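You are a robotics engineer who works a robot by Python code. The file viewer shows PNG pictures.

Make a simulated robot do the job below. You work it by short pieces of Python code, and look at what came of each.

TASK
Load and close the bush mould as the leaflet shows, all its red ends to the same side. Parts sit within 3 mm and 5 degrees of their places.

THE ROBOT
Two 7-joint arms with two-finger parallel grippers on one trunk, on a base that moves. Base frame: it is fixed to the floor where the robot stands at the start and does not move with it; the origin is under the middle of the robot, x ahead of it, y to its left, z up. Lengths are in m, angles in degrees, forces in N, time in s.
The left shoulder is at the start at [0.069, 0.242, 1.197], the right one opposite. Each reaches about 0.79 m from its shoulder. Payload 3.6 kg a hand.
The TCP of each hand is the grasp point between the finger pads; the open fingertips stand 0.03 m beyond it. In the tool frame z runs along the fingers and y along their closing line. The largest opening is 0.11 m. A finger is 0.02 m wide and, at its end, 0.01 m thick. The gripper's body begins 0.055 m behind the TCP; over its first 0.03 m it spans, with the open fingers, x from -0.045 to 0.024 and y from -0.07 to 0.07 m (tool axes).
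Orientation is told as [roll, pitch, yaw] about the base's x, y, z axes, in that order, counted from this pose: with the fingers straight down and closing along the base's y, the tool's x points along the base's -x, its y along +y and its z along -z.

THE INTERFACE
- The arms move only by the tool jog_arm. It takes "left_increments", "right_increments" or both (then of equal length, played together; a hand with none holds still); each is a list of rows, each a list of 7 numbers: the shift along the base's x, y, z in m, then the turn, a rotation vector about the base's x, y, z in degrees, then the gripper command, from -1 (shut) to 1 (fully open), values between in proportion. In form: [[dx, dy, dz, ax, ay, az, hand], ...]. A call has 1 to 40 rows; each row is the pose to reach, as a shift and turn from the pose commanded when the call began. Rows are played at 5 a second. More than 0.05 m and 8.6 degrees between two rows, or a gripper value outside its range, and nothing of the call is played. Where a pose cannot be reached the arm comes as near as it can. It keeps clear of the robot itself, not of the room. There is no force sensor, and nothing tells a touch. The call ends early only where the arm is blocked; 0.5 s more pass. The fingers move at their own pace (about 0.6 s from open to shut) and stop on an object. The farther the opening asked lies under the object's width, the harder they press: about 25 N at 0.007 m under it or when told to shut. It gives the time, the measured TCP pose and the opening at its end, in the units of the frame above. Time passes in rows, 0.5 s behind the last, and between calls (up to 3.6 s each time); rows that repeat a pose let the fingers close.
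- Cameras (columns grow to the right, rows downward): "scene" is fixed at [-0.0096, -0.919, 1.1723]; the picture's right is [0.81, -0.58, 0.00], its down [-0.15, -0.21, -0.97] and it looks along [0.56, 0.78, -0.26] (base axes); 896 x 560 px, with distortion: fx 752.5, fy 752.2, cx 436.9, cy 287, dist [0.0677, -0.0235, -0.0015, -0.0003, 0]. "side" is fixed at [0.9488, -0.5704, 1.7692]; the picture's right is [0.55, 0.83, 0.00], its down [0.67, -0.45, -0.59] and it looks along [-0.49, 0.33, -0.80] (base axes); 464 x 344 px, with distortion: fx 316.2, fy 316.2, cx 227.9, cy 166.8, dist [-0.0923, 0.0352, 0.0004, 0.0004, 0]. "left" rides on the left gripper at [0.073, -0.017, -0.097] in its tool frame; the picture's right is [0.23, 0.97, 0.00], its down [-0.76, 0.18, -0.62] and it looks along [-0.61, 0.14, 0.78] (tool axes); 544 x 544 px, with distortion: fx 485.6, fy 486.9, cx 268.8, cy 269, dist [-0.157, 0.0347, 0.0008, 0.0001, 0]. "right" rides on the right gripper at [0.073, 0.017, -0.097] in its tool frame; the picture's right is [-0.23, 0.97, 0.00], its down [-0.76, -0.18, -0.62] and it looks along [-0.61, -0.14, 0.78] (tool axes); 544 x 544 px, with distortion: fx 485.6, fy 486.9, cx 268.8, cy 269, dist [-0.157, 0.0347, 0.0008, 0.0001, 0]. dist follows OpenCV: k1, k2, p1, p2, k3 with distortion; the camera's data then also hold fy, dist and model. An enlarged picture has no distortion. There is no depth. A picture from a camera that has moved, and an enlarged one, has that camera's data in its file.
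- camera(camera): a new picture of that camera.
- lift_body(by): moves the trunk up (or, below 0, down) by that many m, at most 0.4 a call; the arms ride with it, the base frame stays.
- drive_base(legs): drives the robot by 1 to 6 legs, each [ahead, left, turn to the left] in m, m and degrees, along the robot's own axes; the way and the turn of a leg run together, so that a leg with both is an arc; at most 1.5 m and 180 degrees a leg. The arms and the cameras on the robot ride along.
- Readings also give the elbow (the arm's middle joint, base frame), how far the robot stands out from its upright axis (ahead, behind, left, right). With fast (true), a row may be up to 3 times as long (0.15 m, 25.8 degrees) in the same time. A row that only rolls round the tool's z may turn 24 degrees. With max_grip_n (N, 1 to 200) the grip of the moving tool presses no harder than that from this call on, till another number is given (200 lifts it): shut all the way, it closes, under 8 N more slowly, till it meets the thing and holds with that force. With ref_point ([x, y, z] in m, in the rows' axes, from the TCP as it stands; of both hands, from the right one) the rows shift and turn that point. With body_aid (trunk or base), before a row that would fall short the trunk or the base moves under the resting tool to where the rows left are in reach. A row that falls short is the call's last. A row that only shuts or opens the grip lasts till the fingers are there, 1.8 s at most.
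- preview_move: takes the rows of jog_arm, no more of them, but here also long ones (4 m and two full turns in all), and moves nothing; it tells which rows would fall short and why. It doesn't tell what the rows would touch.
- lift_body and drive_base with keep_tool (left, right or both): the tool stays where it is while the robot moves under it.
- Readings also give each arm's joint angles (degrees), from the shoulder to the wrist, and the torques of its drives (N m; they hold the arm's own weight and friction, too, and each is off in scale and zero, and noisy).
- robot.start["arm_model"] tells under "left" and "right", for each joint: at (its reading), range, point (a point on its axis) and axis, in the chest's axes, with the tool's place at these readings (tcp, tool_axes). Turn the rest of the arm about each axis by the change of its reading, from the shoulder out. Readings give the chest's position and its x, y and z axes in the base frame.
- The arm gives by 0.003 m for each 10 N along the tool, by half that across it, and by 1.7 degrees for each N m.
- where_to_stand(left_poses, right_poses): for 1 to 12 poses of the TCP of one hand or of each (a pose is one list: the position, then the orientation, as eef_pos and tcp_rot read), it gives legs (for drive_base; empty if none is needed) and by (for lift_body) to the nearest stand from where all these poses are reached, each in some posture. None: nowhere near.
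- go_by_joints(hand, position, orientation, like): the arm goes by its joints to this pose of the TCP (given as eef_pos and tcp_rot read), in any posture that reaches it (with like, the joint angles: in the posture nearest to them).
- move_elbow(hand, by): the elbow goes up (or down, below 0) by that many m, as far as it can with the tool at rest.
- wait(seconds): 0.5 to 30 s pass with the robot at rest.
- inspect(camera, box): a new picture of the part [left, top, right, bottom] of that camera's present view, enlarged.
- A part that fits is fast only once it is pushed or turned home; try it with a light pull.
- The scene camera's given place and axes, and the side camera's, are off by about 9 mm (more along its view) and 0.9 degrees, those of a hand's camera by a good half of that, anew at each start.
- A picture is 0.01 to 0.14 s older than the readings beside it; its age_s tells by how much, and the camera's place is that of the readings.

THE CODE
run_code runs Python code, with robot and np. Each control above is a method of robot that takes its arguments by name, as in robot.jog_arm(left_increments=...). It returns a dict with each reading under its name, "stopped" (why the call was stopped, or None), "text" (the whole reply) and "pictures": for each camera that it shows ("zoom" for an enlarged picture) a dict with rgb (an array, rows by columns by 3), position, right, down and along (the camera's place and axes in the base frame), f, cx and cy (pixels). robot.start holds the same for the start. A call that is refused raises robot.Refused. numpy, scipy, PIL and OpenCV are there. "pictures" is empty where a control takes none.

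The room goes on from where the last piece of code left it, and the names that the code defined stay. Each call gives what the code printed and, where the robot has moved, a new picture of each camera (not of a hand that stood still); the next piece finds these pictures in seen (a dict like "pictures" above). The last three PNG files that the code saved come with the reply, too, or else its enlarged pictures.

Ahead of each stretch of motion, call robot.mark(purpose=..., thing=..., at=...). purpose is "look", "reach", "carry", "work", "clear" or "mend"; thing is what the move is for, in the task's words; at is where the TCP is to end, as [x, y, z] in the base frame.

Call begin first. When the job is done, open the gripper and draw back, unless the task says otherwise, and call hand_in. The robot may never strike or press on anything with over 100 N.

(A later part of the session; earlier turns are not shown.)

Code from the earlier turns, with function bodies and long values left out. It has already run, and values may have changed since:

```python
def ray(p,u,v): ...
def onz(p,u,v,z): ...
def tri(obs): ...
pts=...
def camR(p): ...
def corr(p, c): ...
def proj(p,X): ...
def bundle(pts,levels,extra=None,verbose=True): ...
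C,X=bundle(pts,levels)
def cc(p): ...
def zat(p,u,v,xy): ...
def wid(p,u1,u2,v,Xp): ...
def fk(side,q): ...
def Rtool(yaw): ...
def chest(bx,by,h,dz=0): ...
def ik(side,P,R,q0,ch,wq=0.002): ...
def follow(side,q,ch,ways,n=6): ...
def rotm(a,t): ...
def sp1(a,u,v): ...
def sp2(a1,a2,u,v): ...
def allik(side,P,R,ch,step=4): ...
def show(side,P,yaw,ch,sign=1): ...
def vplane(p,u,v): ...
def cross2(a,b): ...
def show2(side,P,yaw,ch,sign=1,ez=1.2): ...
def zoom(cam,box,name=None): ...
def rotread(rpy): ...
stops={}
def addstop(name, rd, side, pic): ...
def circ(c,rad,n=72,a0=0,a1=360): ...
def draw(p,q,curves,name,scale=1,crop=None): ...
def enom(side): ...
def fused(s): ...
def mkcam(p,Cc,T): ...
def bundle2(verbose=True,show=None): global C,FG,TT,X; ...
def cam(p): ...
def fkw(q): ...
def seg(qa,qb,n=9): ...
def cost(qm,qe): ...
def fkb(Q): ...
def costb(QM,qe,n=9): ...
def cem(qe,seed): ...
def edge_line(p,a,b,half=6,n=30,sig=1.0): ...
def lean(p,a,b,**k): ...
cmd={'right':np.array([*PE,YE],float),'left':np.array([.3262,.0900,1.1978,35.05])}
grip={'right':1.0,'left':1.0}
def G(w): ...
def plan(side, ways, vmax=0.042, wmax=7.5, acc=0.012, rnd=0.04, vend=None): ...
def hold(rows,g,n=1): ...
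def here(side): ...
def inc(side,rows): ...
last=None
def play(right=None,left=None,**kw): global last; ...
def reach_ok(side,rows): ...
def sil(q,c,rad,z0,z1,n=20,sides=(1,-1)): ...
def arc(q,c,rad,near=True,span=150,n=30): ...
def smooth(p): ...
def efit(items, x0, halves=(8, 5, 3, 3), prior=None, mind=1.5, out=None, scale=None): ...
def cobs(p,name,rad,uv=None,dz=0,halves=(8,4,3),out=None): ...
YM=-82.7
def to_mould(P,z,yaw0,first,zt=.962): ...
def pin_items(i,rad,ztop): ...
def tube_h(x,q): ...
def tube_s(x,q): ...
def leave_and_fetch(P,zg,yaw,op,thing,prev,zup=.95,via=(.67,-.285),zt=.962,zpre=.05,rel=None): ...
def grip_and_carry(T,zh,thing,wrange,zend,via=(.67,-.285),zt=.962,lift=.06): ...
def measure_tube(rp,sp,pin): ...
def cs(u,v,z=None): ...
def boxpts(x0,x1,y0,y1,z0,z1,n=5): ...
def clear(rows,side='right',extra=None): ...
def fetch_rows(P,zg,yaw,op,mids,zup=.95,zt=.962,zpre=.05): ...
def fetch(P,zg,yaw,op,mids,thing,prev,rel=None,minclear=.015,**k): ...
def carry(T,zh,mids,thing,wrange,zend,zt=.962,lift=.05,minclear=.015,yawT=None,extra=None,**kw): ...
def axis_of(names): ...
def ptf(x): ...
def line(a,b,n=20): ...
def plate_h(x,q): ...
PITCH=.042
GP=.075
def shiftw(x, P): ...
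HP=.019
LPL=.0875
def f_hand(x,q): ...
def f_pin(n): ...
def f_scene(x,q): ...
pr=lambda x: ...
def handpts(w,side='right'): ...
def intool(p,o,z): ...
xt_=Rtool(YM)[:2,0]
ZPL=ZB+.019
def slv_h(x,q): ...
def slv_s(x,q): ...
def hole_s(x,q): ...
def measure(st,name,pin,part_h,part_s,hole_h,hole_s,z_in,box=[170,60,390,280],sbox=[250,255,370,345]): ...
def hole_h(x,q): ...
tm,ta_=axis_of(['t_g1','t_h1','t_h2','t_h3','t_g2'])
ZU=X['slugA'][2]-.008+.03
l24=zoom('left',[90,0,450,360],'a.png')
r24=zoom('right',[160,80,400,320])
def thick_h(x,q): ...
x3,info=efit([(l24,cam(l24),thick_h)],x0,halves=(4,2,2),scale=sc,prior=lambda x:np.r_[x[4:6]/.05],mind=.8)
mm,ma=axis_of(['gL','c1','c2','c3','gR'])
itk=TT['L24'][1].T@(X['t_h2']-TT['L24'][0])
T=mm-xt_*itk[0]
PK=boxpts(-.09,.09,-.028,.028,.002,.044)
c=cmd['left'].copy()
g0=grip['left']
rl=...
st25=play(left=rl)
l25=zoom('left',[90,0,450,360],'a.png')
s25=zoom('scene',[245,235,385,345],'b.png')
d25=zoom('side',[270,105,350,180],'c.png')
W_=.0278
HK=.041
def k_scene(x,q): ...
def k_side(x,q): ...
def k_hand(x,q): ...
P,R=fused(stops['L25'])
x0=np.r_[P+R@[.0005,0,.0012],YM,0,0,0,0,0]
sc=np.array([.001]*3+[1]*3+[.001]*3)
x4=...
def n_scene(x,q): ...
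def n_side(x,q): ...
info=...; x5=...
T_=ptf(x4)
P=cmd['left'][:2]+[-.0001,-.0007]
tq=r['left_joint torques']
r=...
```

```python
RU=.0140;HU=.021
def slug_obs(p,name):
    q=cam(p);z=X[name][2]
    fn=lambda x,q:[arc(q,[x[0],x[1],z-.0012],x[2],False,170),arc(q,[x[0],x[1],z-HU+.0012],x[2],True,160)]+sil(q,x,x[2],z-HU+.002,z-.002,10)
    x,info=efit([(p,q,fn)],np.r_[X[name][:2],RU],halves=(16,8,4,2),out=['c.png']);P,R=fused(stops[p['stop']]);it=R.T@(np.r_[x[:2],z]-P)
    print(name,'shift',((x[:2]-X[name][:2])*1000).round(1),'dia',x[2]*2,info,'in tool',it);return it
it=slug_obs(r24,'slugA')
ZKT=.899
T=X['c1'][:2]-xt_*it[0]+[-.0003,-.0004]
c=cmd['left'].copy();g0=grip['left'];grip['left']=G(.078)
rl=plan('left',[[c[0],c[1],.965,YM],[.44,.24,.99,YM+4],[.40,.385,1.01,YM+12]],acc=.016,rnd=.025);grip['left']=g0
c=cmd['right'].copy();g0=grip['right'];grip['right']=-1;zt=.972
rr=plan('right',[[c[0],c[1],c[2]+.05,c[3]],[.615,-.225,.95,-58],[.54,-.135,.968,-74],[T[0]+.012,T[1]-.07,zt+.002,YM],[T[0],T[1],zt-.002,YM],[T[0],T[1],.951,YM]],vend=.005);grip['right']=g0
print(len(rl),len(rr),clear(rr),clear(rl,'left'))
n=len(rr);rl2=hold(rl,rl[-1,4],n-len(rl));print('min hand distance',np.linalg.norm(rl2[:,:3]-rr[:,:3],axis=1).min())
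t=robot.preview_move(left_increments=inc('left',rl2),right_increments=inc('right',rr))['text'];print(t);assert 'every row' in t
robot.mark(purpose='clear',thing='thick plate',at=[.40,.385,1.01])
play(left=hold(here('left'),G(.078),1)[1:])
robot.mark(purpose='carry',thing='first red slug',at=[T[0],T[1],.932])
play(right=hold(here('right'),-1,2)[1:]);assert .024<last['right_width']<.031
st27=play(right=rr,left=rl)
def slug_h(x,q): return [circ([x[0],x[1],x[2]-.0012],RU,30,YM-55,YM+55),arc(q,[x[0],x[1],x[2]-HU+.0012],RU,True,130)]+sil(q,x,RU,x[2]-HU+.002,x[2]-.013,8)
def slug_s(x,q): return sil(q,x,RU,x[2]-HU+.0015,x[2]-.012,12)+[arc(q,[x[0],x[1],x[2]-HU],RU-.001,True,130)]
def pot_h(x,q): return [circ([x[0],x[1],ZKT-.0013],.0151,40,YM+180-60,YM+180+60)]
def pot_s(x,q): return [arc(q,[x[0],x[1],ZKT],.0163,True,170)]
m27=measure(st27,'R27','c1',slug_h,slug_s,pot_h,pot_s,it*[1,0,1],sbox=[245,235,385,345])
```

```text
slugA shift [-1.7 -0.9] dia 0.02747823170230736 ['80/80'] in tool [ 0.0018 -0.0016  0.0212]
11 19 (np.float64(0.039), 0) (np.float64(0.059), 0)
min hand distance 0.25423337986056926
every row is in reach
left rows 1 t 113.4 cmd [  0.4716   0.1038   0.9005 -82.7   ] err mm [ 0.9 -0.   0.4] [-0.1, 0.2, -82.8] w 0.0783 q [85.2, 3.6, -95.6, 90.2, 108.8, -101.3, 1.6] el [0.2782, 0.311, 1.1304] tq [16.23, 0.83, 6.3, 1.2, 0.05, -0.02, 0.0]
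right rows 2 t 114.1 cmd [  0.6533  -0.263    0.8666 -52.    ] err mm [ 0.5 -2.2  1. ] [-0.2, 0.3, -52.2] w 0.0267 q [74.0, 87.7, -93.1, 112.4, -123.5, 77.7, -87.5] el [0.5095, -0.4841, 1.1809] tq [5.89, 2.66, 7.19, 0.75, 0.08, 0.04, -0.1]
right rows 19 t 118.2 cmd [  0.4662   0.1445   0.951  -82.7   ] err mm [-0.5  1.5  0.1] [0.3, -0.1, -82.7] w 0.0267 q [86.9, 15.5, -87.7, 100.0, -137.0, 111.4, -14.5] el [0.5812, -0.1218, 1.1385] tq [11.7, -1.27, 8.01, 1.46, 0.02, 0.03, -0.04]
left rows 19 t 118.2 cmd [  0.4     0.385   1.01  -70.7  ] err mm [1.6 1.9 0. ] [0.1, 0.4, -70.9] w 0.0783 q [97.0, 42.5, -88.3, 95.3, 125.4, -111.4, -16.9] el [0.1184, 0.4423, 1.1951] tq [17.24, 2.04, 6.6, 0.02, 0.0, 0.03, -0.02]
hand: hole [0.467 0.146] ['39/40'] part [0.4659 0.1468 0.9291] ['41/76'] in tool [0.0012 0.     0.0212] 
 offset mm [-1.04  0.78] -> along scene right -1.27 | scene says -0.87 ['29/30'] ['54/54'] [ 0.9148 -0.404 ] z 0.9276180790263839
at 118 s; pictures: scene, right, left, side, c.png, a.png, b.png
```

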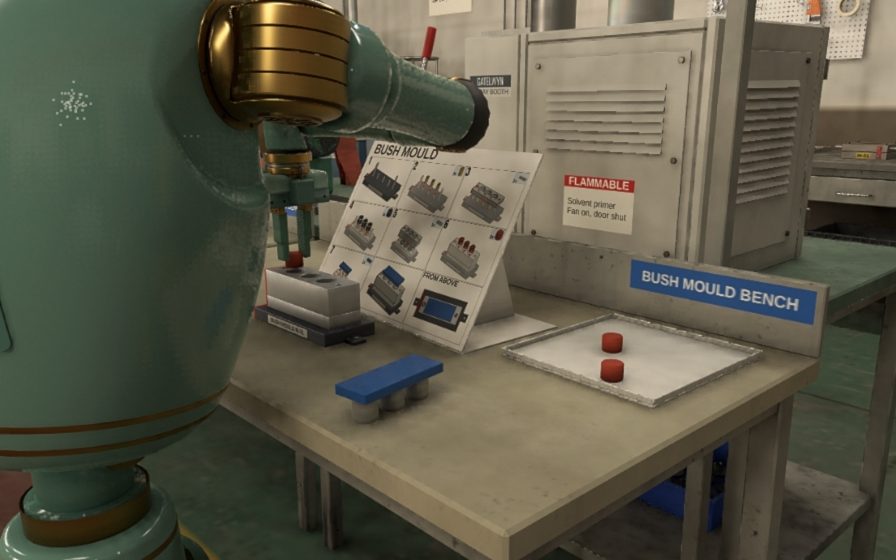

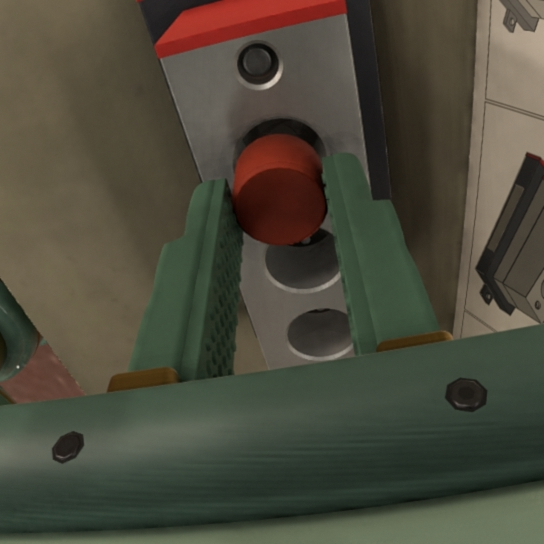

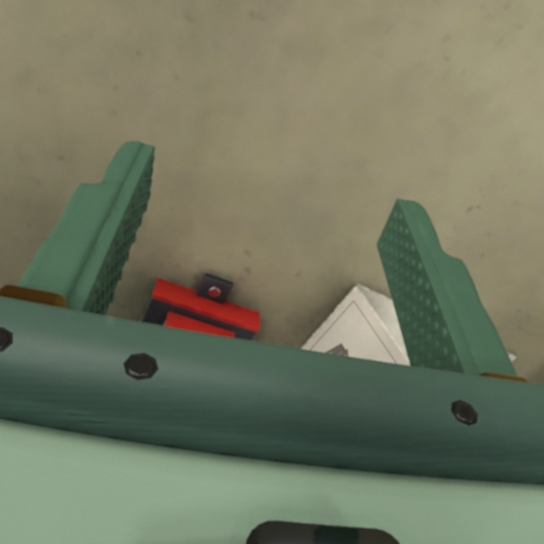

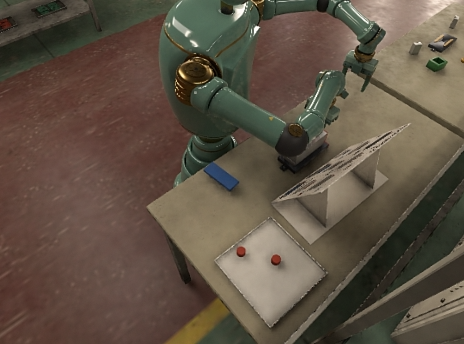

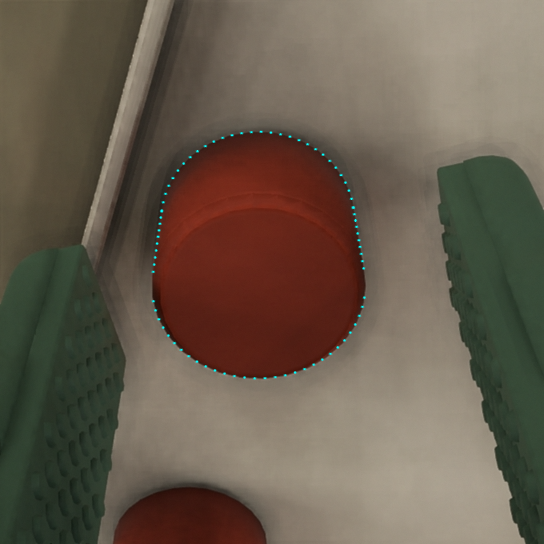

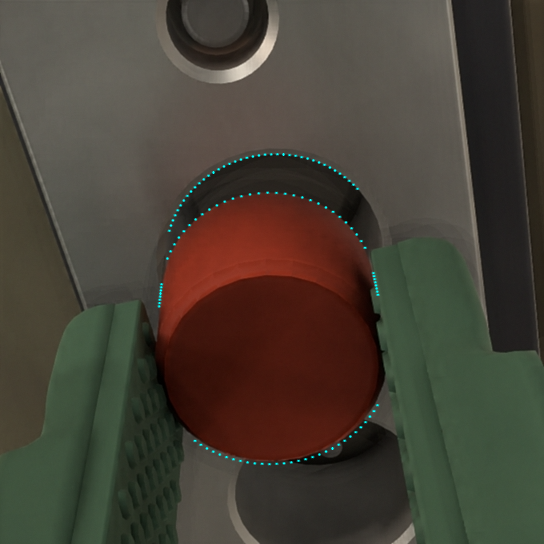

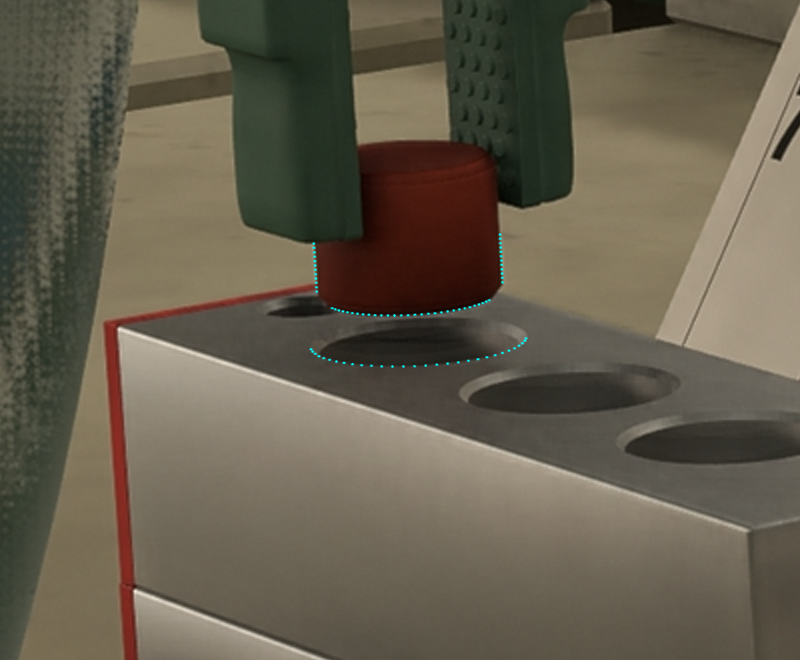

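```python
P=cmd['right'][:2]+[.0009,-.0004]
st28=play(right=plan('right',[[*P,.945,YM],[*P,.9318,YM]],vmax=.005,acc=.004,rnd=.003))
s28=zoom('scene',[245,235,385,345],'b.png')
```

```text
right rows 5 t 119.5 cmd [  0.4671   0.1441   0.9318 -82.7   ] err mm [0.2 1.1 1. ] [0.3, -0.1, -82.7] w 0.0267 q [85.0, 15.6, -88.7, 99.3, -138.0, 109.5, -14.1] el [0.5754, -0.1204, 1.1301] tq [12.02, -1.11, 8.0, 1.49, 0.03, 0.03, -0.1]
at 120 s; pictures: scene, right, side, b.png
```

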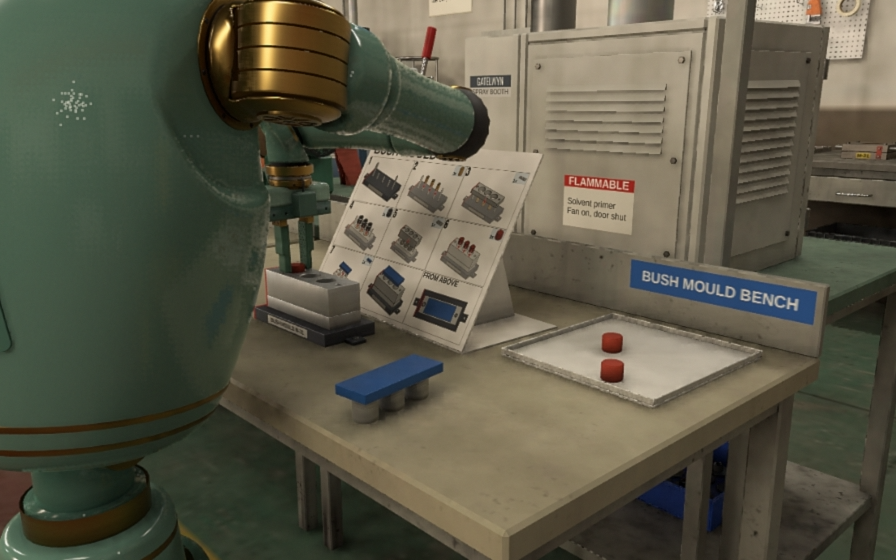

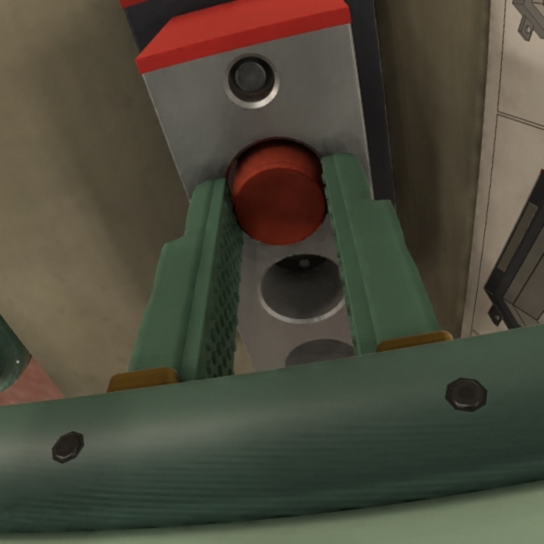

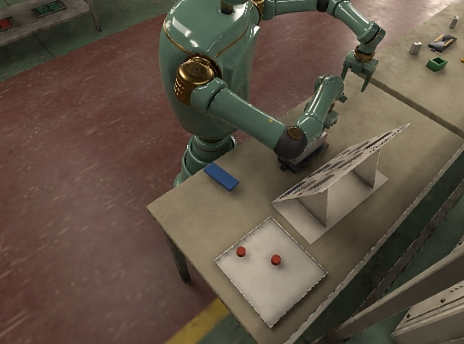

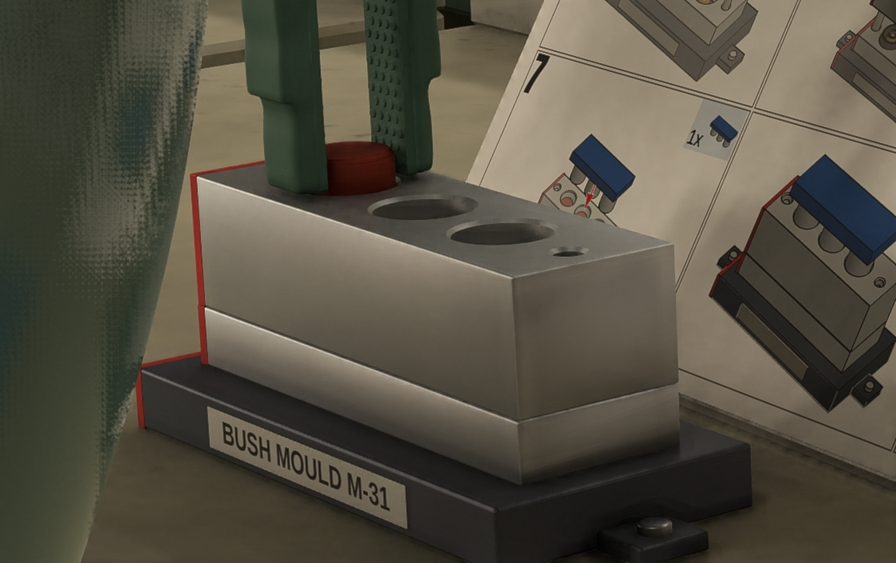

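```python
def fetch(P,zg,yaw,op,mids,thing,prev,rel=None,minclear=.015,**k):
    g0=grip['right'];grip['right']=G(rel or op);rr=fetch_rows(P,zg,yaw,op,mids,**k);grip['right']=g0
    cl=clear(rr);print('leaflet clearance',cl);assert cl[0]>minclear and reach_ok('right',rr)
    c=cmd['right'];robot.mark(purpose='clear',thing=prev,at=[c[0],c[1],k.get('zup',.95)])
    play(right=hold(here('right'),G(rel or op),1)[1:])
    zoom('right',[170,60,390,280],'a.png')
    robot.mark(purpose='reach',thing=thing,at=[P[0],P[1],zg])
    return play(right=rr)
sg=X['slugB'];MSB=[[.545,-.145,.965,-74],[.665,-.265,.945,-52]]
st29=fetch(sg[:2]+[-.0003,.0003],ZU,-38,.046,MSB,'second red slug','first red slug',zup=.965,zt=.968)
r29=zoom('right',[160,80,400,320]);addstop('R29',st29,'right',r29);r29['stop']='R29'
it=slug_obs(r29,'slugB');zoom('side',[270,115,345,180],'b.png')
```

```text
leaflet clearance (np.float64(0.031), 16)
right rows 1 t 120.4 cmd [  0.4671   0.1441   0.9318 -82.7   ] err mm [0.4 1.  0.9] [0.2, -0.1, -82.7] w 0.0457 q [85.0, 15.7, -88.7, 99.2, -138.0, 109.5, -14.2] el [0.5779, -0.1233, 1.1313] tq [12.41, -1.52, 8.01, 1.29, 0.11, 0.14, -0.08]
right rows 22 t 125.1 cmd [  0.7479  -0.2546   0.8666 -38.    ] err mm [-0.1 -0.3  0.6] [0.1, 0.0, -37.8] w 0.0457 q [74.8, 76.1, -88.2, 88.7, -118.8, 82.4, -117.3] el [0.5465, -0.4355, 1.1619] tq [8.04, 2.97, 7.54, 0.59, 0.08, 0.04, -0.04]
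slugB shift [1.4 0.8] dia 0.027656356394634526 ['80/80'] in tool [-0.0009  0.0014  0.0221]
at 125 s; pictures: scene, right, side, a.png, c.png, b.png
```

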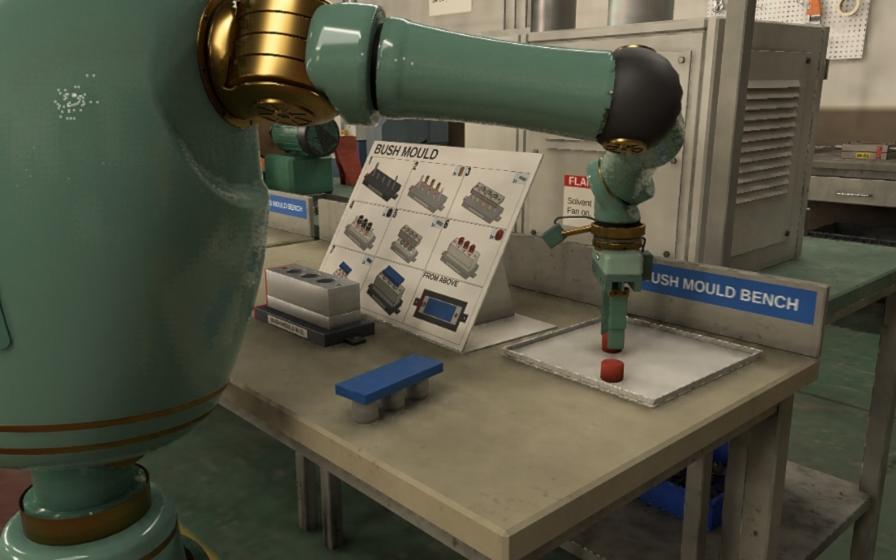

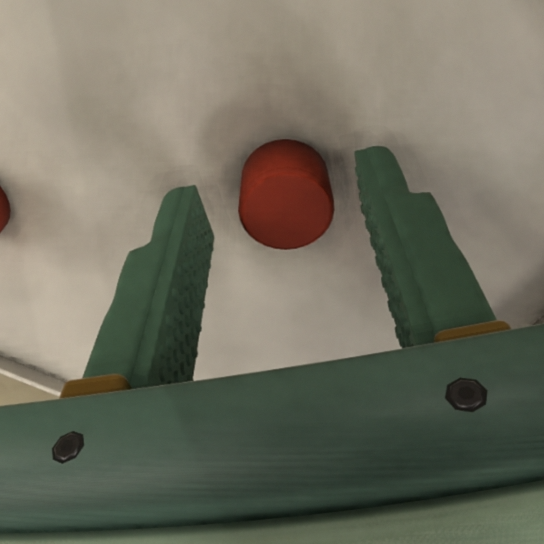

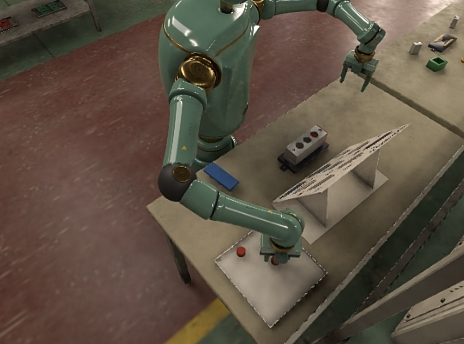

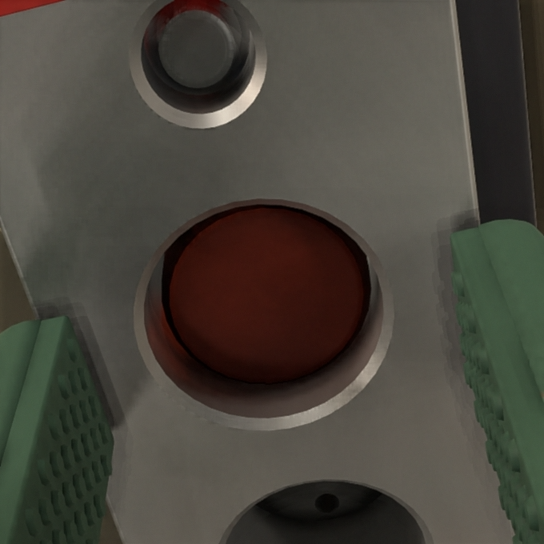

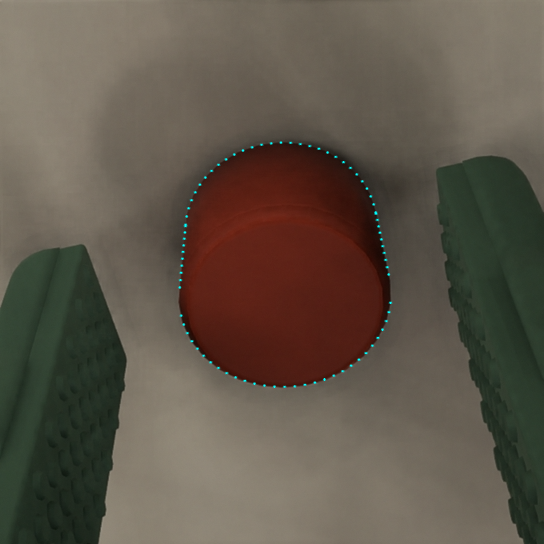

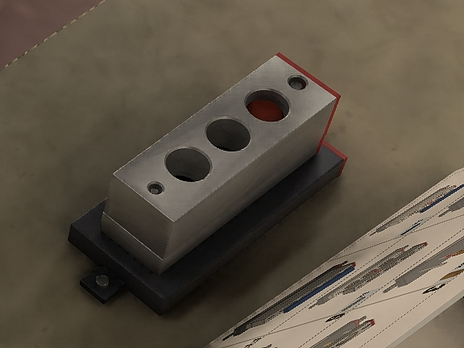

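```python
RU=.01378
T=X['c2'][:2]-xt_*it[0]+[.0002,-.0007]
st30=carry(T,.950,MSB[::-1],'second red slug',(.024,.031),.932,zt=.972)
m30=measure(st30,'R30','c2',slug_h,slug_s,pot_h,pot_s,it*[1,0,1],sbox=[245,235,385,345])
```

```text
leaflet clearance (np.float64(0.031), 2)
right rows 2 t 125.9 cmd [  0.7479  -0.2546   0.8666 -38.    ] err mm [ 0.1 -0.5  0.6] [0.1, 0.0, -37.8] w 0.0265 q [74.8, 76.1, -88.2, 88.6, -118.8, 82.3, -117.3] el [0.5465, -0.4355, 1.1619] tq [7.09, 3.45, 6.67, 0.27, 0.13, 0.12, -0.08]
right rows 20 t 130.4 cmd [  0.4715   0.1051   0.95   -82.7   ] err mm [-0.1 -0.3  0.3] [0.1, -0.3, -83.0] w 0.0265 q [85.9, 22.7, -87.3, 108.8, -137.7, 112.2, -13.0] el [0.5926, -0.1595, 1.137] tq [11.63, -0.96, 7.82, 1.59, 0.1, 0.05, -0.13]
hand: hole [0.4733 0.1048] ['27/40'] part [0.4719 0.1036 0.9273] ['60/76'] in tool [-0.0008  0.0001  0.0221] 
 offset mm [-1.37 -1.17] -> along scene right -0.75 | scene says -0.21 ['30/30'] ['54/54'] [ 0.9068 -0.4215] z 0.9265616833067706
at 130 s; pictures: scene, right, side, a.png, b.png
```

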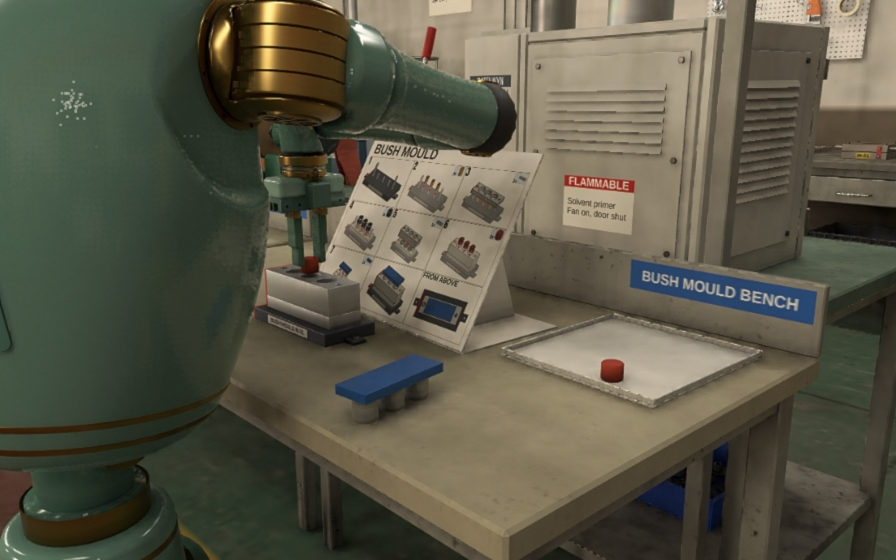

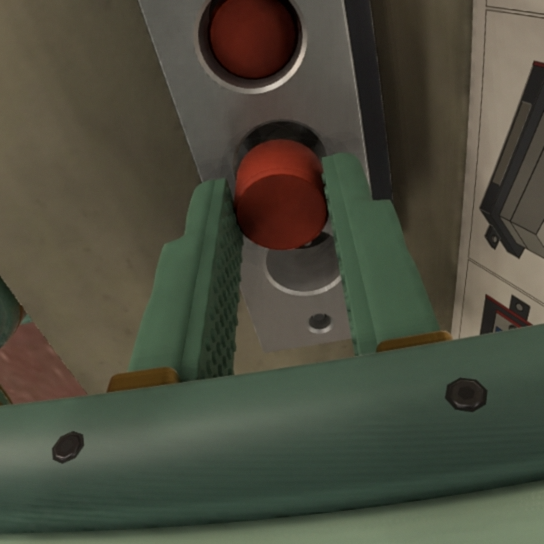

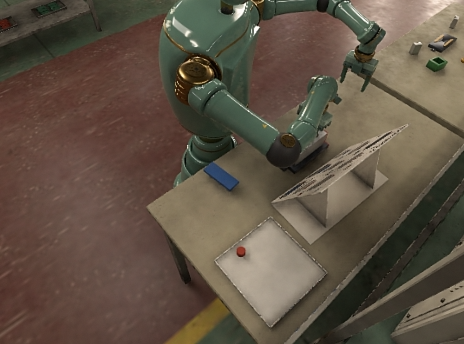

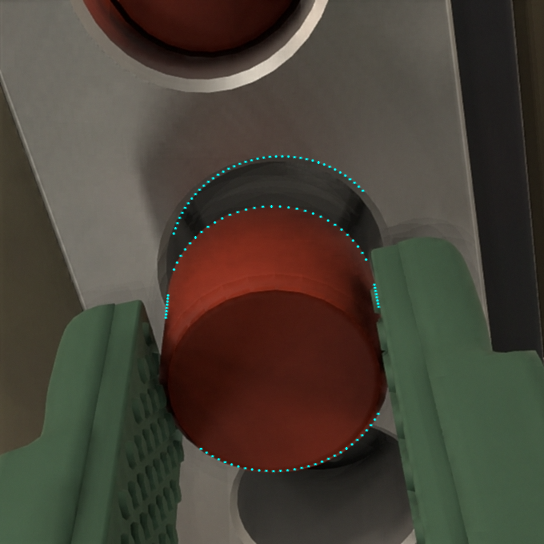

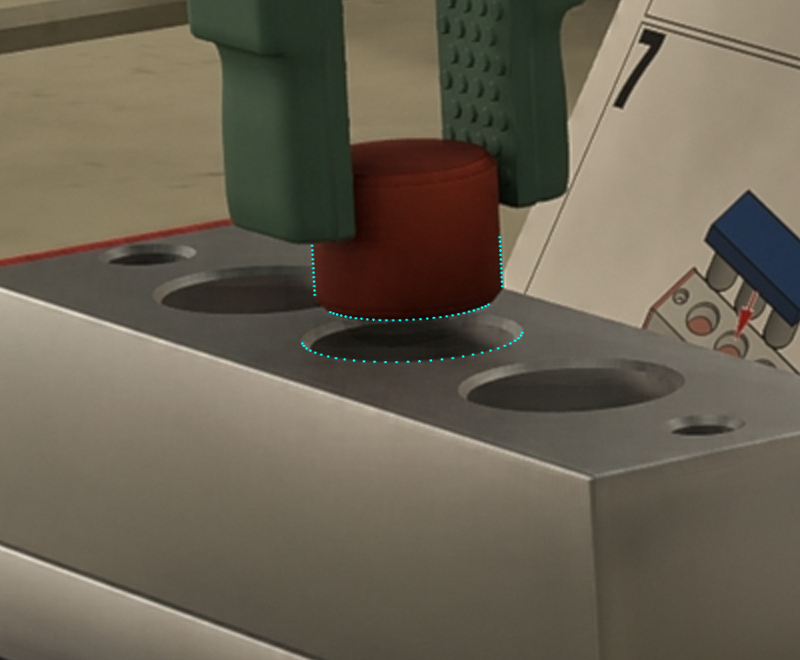

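```python
P=cmd['right'][:2]+[.0007,.0007]
r=play(right=plan('right',[[*P,.945,YM],[*P,.9318,YM]],vmax=.005,acc=.004,rnd=.003))
assert r['stopped'] is None and r['right_eef_pos'][2]<.9345 and r['right_joint torques'][0]>9.5 and r['right_joint torques'][2]>6.3
sg=X['slugC'];MSC=[[.545,-.145,.965,-78],[.625,-.27,.94,-70]]
st31=fetch(sg[:2]+[-.0003,.0003],ZU,-66,.046,MSC,'third red slug','second red slug',zup=.965,zt=.968)
r31=zoom('right',[160,80,400,320]);addstop('R31',st31,'right',r31);r31['stop']='R31'
it=slug_obs(r31,'slugC');zoom('side',[270,115,345,180],'b.png')
```

```text
right rows 5 t 131.9 cmd [  0.4722   0.1058   0.9318 -82.7   ] err mm [-0.1 -0.9  0.8] [0.1, -0.2, -83.0] w 0.0265 q [84.0, 22.6, -88.4, 107.7, -138.9, 110.2, -12.7] el [0.594, -0.1597, 1.129] tq [11.37, -1.31, 7.52, 1.44, 0.16, -0.03, -0.07]
leaflet clearance (np.float64(0.045), 8)
right rows 1 t 132.5 cmd [  0.4722   0.1058   0.9318 -82.7   ] err mm [ 0.1 -1.   0.7] [0.1, -0.3, -83.0] w 0.0457 q [84.0, 22.6, -88.4, 107.7, -138.8, 110.2, -12.8] el [0.594, -0.1597, 1.129] tq [12.3, -1.2, 7.91, 1.39, 0.09, 0.09, -0.09]
right rows 20 t 136.9 cmd [  0.6684  -0.3277   0.8666 -66.    ] err mm [ 2.  -1.3 -0.7] [-0.2, 0.1, -66.3] w 0.0457 q [71.3, 93.9, -92.4, 106.9, -117.4, 73.1, -84.3] el [0.4838, -0.5047, 1.1944] tq [4.64, 3.45, 6.91, 0.27, 0.1, 0.04, -0.09]
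slugC shift [0.7 0.2] dia 0.027597494505518724 ['80/80'] in tool [ 0.0005 -0.0008  0.0212]
at 137 s; pictures: scene, right, side, a.png, c.png, b.png
```

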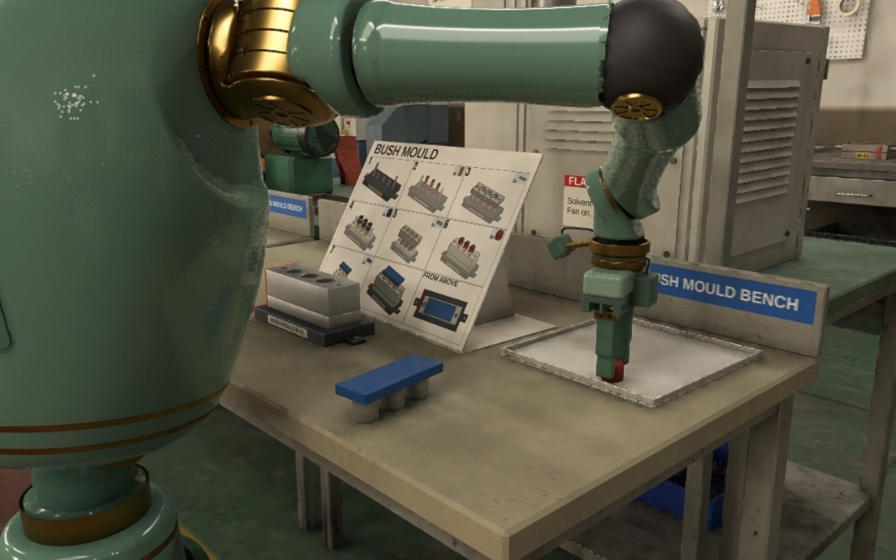

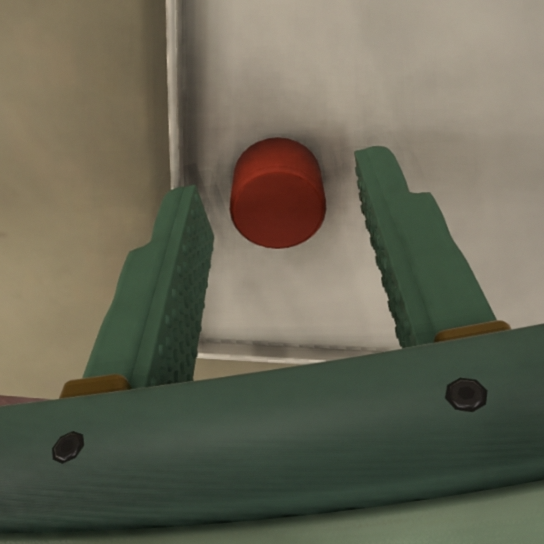

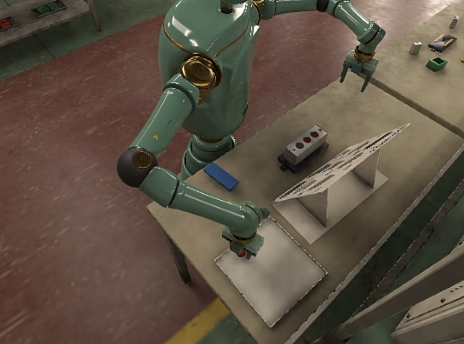

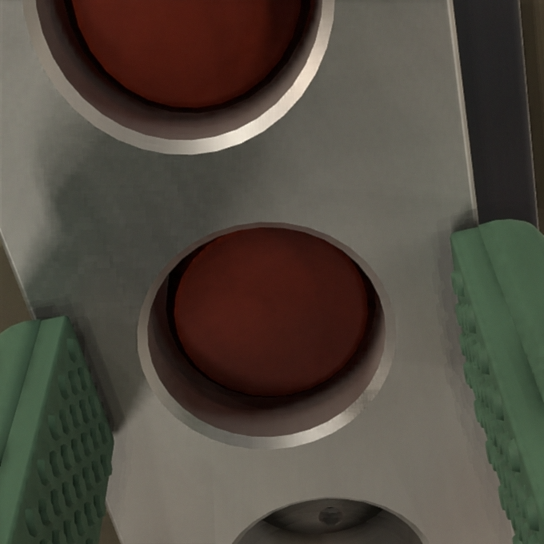

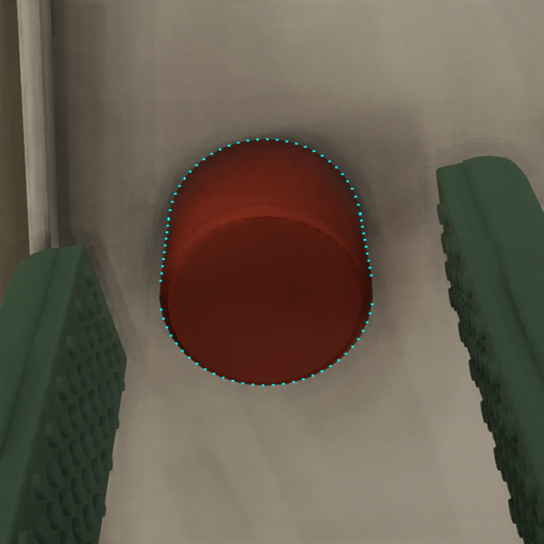

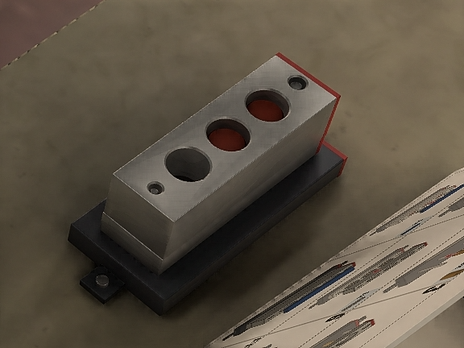

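```python
T=X['c3'][:2]-xt_*it[0]+[.0003,-.0003]
st32=carry(T,.950,MSC[::-1],'third red slug',(.024,.031),.932,zt=.972)
m32=measure(st32,'R32','c3',slug_h,slug_s,pot_h,pot_s,it*[1,0,1],sbox=[245,235,385,345])
```

```text
leaflet clearance (np.float64(0.046), 6)
right rows 2 t 137.7 cmd [  0.6684  -0.3277   0.8666 -66.    ] err mm [ 2.8 -0.5  0.1] [-0.2, 0.2, -66.0] w 0.0267 q [71.3, 93.9, -92.2, 106.8, -117.4, 73.3, -84.8] el [0.4838, -0.5047, 1.1944] tq [4.78, 3.51, 7.15, 0.53, 0.04, -0.03, -0.02]
right rows 18 t 141.6 cmd [  0.4775   0.0626   0.95   -82.7   ] err mm [0.2 0.  1.6] [-0.1, -0.2, -82.6] w 0.0267 q [84.7, 30.3, -86.7, 117.1, -138.5, 112.7, -13.0] el [0.6016, -0.1994, 1.1373] tq [10.73, -0.5, 7.53, 1.48, 0.05, -0.01, -0.12]
hand: hole [0.4779 0.064 ] ['30/40'] part [0.4775 0.0639 0.929 ] ['73/76'] in tool [0.0009 0.0001 0.0212] 
 offset mm [-0.34 -0.13] -> along scene right -0.25 | scene says 0.22 ['28/30'] ['54/54'] [ 0.898  -0.4399] z 0.9278163139112434
at 142 s; pictures: scene, right, side, a.png, b.png
```

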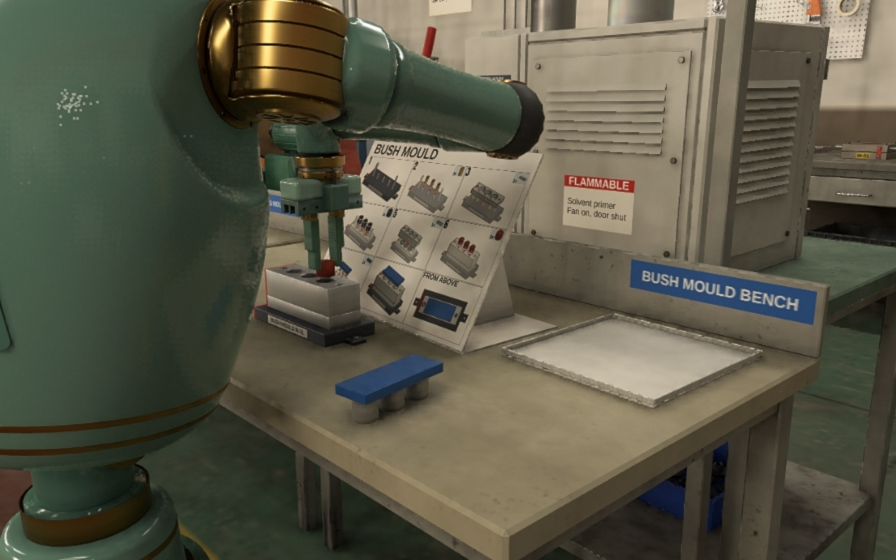

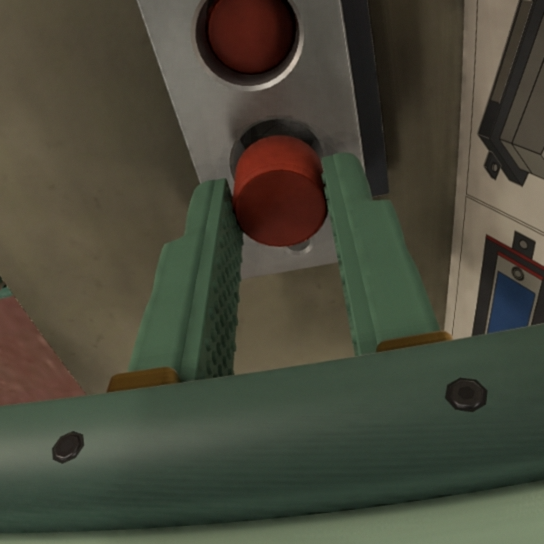

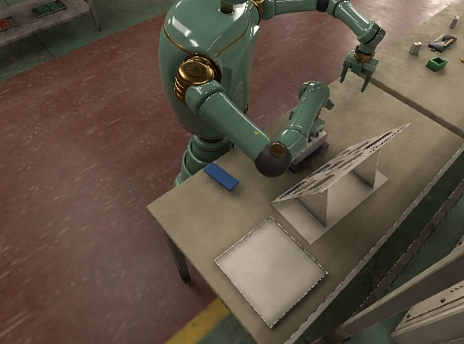

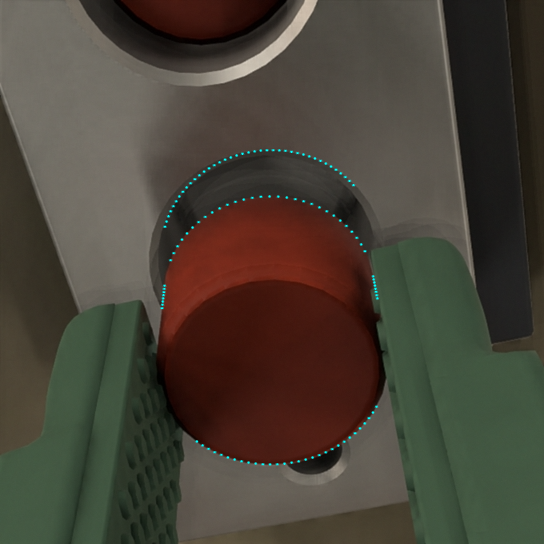

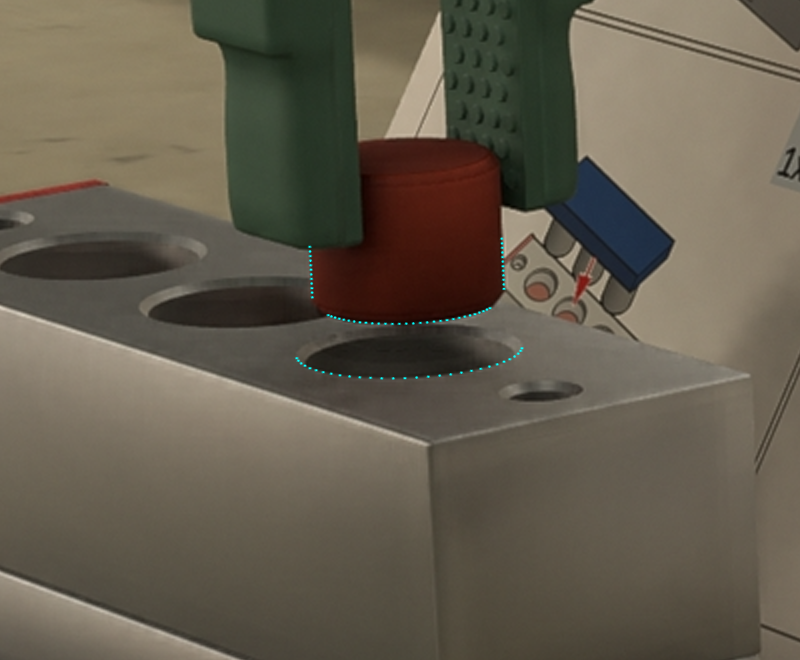

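```python
P=cmd['right'][:2]+[.0001,.0002]
r=play(right=plan('right',[[*P,.9315,YM]],vmax=.005,acc=.004))
assert r['stopped'] is None and r['right_eef_pos'][2]<.9345 and r['right_joint torques'][0]>9 and r['right_joint torques'][2]>6.0
robot.mark(purpose='clear',thing='third red slug',at=[P[0],P[1],1.0])
play(right=hold(here('right'),G(.05),1)[1:])
zoom('right',[120,0,420,300],'a.png')
RC=np.mean([X[n] for n in('r1','r2','r3','r4')],0);d=(X['r3']-X['r2']+X['r4']-X['r1']);RA=np.degrees(np.arctan2(d[1],d[0]));print(RC,RA)
print(robot.where_to_stand(right_poses=[[*RC[:2],.876,0,0,RA],[*RC[:2],.93,0,0,RA],[*mm,.98,0,0,YM],[*mm,.93,0,0,YM]])['text'])
def fam(P,yaw,ch):
    s=[o for o in allik('right',P,Rtool(yaw),ch,6) if o[0][5]>0 and o[0][2]<0]
    s.sort(key=lambda o:-o[1]);print('  ',np.round(P,3),round(yaw),[(o[0].round(0).tolist(),o[2].round(2).tolist()) for o in s[:1]],'n',len(s), 'q7',(round(min(o[0][6] for o in s)),round(max(o[0][6] for o in s))) if s else None)
for st in ((.1067,-.0917,35,.15),(.1067,-.0917,35,.2),(-.03,-.10,35,0),(.0,-.10,35,.0)):
    print(st);c_=chest(*st)
    for P,y in (([*RC[:2],.876],RA),([*RC[:2],.92],RA),([.44,-.1,.97],-35),([*mm,.98],YM),([*mm,.93],YM)): fam(P,y,c_)
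```

```text
right rows 5 t 143.1 cmd [  0.4776   0.0628   0.9315 -82.7   ] err mm [-0.5  0.6  1.3] [-0.1, -0.2, -82.6] w 0.0267 q [82.8, 30.1, -87.9, 116.1, -139.9, 110.8, -12.6] el [0.601, -0.1981, 1.1273] tq [10.68, -0.67, 7.03, 2.0, 0.01, 0.05, -0.02]
right rows 1 t 143.6 cmd [  0.4776   0.0628   0.9315 -82.7   ] err mm [ 1.  -0.4  0.9] [-0.1, -0.2, -82.6] w 0.0493 q [82.7, 30.1, -88.0, 116.0, -139.9, 110.7, -12.7] el [0.601, -0.1981, 1.1273] tq [11.01, -0.99, 7.74, 2.1, 0.05, 0.04, -0.03]
[ 0.4082 -0.2329  0.8604] 14.380655029822957
legs: [[0.0, 0.075, 0.0]]
by: 0.1
(0.1067, -0.0917, 35, 0.15)
   [ 0.408 -0.233  0.876] 14 [] n 0 q7 None
   [ 0.408 -0.233  0.92 ] 14 [([-37.0, 30.0, -2.0, 140.0, 163.0, 110.0, -172.0], [0.25, -0.47, 1.13])] n 1 q7 (-172, -172)
   [ 0.44 -0.1   0.97] -35 [([94.0, 44.0, -134.0, 137.0, -150.0, 74.0, -26.0], [0.61, -0.28, 1.31])] n 14 q7 (-135, 168)
   [0.472 0.105 0.98 ] -83 [([87.0, 18.0, -110.0, 100.0, -129.0, 82.0, 1.0], [0.59, -0.14, 1.28])] n 18 q7 (-115, 15)
   [0.472 0.105 0.93 ] -83 [([84.0, 15.0, -116.0, 93.0, -127.0, 73.0, 3.0], [0.58, -0.12, 1.26])] n 19 q7 (-100, 17)
(0.1067, -0.0917, 35, 0.2)
   [ 0.408 -0.233  0.876] 14 [] n 0 q7 None
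   [ 0.408 -0.233  0.92 ] 14 [] n 0 q7 None
   [ 0.44 -0.1   0.97] -35 [([-4.0, 25.0, -26.0, 129.0, 147.0, 134.0, -123.0], [0.34, -0.37, 1.11])] n 15 q7 (-168, -11)
   [0.472 0.105 0.98 ] -83 [([84.0, 15.0, -116.0, 93.0, -127.0, 73.0, 3.0], [0.58, -0.12, 1.31])] n 19 q7 (-100, 17)
   [0.472 0.105 0.93 ] -83 [([77.0, 13.0, -116.0, 85.0, -130.0, 70.0, 1.0], [0.56, -0.12, 1.28])] n 19 q7 (-88, 16)
(-0.03, -0.1, 35, 0)
   [ 0.408 -0.233  0.876] 14 [([110.0, 89.0, -134.0, 136.0, -137.0, 81.0, -130.0], [0.37, -0.49, 1.18])] n 28 q7 (-142, -61)
   [ 0.408 -0.233  0.92 ] 14 [([127.0, 94.0, -140.0, 140.0, -136.0, 94.0, -138.0], [0.35, -0.51, 1.18])] n 24 q7 (-139, -103)
   [ 0.44 -0.1   0.97] -35 [([123.0, 60.0, -128.0, 127.0, -113.0, 83.0, -70.0], [0.45, -0.37, 1.26])] n 18 q7 (-104, -66)
   [0.472 0.105 0.98 ] -83 [([100.0, 26.0, -98.0, 87.0, -119.0, 100.0, -33.0], [0.47, -0.18, 1.2])] n 15 q7 (-57, -28)
   [0.472 0.105 0.93 ] -83 [([98.0, 25.0, -104.0, 85.0, -116.0, 91.0, -29.0], [0.47, -0.18, 1.19])] n 16 q7 (-92, -25)
(0.0, -0.1, 35, 0.0)
   [ 0.408 -0.233  0.876] 14 [([113.0, 89.0, -140.0, 142.0, -142.0, 82.0, -125.0], [0.4, -0.5, 1.18])] n 27 q7 (-132, -86)
   [ 0.408 -0.233  0.92 ] 14 [] n 0 q7 None
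   [ 0.44 -0.1   0.97] -35 [([128.0, 56.0, -134.0, 133.0, -112.0, 78.0, -62.0], [0.48, -0.36, 1.28])] n 18 q7 (-101, -59)
   [0.472 0.105 0.98 ] -83 [([100.0, 26.0, -98.0, 93.0, -119.0, 100.0, -27.0], [0.5, -0.18, 1.2])] n 14 q7 (-47, -21)
   [0.472 0.105 0.93 ] -83 [([98.0, 25.0, -104.0, 91.0, -117.0, 91.0, -23.0], [0.5, -0.17, 1.19])] n 15 q7 (-82, -18)
at 144 s; pictures: scene, right, side, a.png
```

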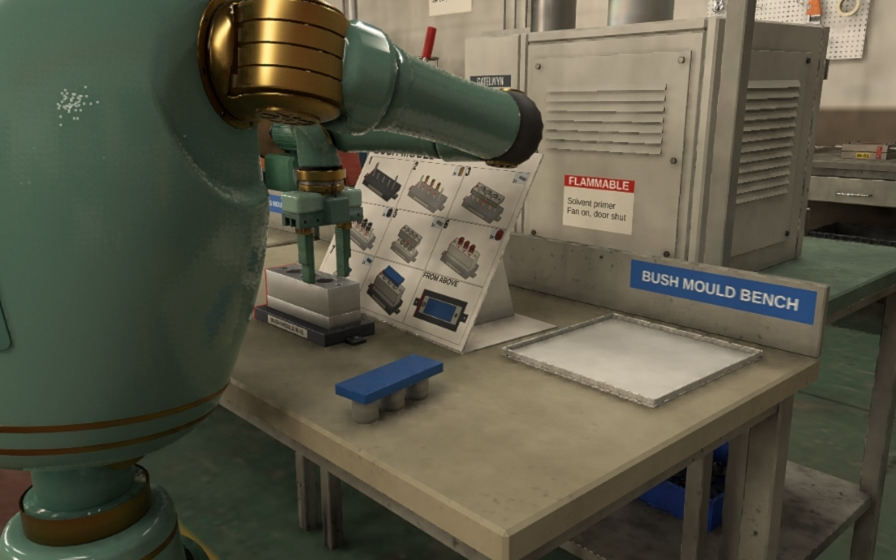

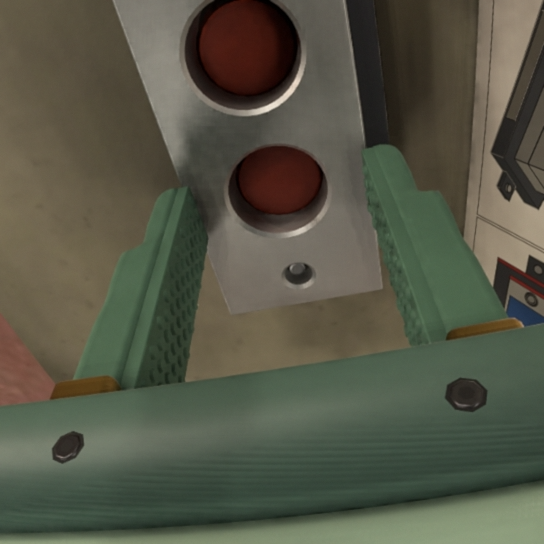

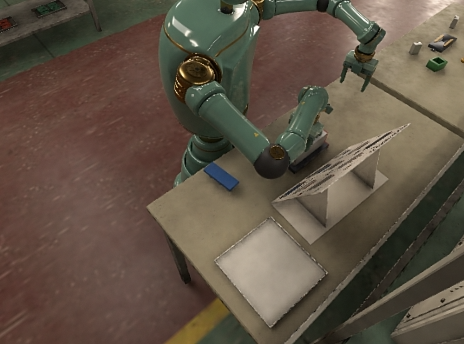

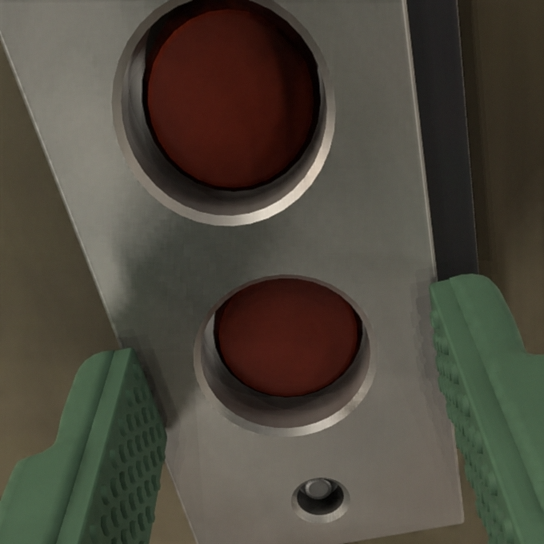

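```python
c_=chest(-.04,-.05,25)
for P,y in (([*RC[:2],.876],RA),([*RC[:2],.93],RA),([.44,-.1,.97],-35),([*mm,.99],YM),([*mm,.93],YM)): fam(P,y,c_)
c=cmd['right'].copy()
play(right=plan('right',[[c[0],c[1],.975,YM]],acc=.015))
robot.mark(purpose='reach',thing='blue ram',at=[RC[0],RC[1],.876])
st33=robot.drive_base(legs=[[-.1064,.110,-10]]);print(st33['text'])
```

```text
[ 0.408 -0.233  0.876] 14 [([106.0, 80.0, -128.0, 129.0, -131.0, 78.0, -139.0], [0.33, -0.48, 1.19])] n 24 q7 (-167, -110)
   [ 0.408 -0.233  0.93 ] 14 [([123.0, 83.0, -134.0, 133.0, -127.0, 88.0, -145.0], [0.31, -0.49, 1.2])] n 26 q7 (-170, -123)
   [ 0.44 -0.1   0.97] -35 [([118.0, 54.0, -122.0, 121.0, -112.0, 84.0, -81.0], [0.4, -0.37, 1.25])] n 17 q7 (-114, -76)
   [0.472 0.105 0.99 ] -83 [([101.0, 19.0, -98.0, 83.0, -117.0, 101.0, -40.0], [0.43, -0.18, 1.21])] n 14 q7 (-60, -36)
   [0.472 0.105 0.93 ] -83 [([94.0, 19.0, -98.0, 81.0, -122.0, 96.0, -39.0], [0.43, -0.18, 1.17])] n 16 q7 (-101, -33)
right rows 4 t 144.7 cmd [  0.4776   0.0628   0.975  -82.7   ] err mm [-0.6  0.9  1.2] [-0.1, -0.1, -82.6] w 0.0493 q [87.8, 30.2, -85.5, 117.8, -135.8, 114.8, -13.4] el [0.6046, -0.1956, 1.1505] tq [11.41, -1.14, 7.58, 0.77, 0.1, 0.15, -0.11]
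time: 146.6
left_eef_pos: [0.3358, 0.3714, 1.01]
left_tcp_rot: [0.2, 0.5, -80.9]
left_width: 0.0783
left_joint angles: [96.8, 42.4, -88.3, 95.2, 125.2, -111.3, -17.0]
left_joint torques: [16.96, 1.62, 6.65, 0.06, -0.1, 0.07, -0.04]
left_elbow: [0.0668, 0.4763, 1.195]
right_eef_pos: [0.3528, 0.0386, 0.9767]
right_tcp_rot: [0.1, -0.2, -92.5]
right_width: 0.0493
right_joint angles: [87.9, 30.2, -85.5, 117.8, -135.8, 114.8, -13.4]
right_joint torques: [11.01, -0.94, 7.63, 0.89, 0.05, 0.04, -0.05]
right_elbow: [0.4332, -0.2356, 1.1529]
trunk travel left (down, up): [-0.315, 0.448]
robot x, y, heading: [-0.0414, -0.0473, 25.1]
stands out: [0.577, 0.308, 0.497, 0.433]
chest position: [0.0045, -0.0259, 1.2004]
chest axes: [[0.8969, 0.4213, -0.1347], [-0.4252, 0.9051, -0.0004], [0.1217, 0.0576, 0.9909]]
at 147 s; pictures: scene, right, left, side
```

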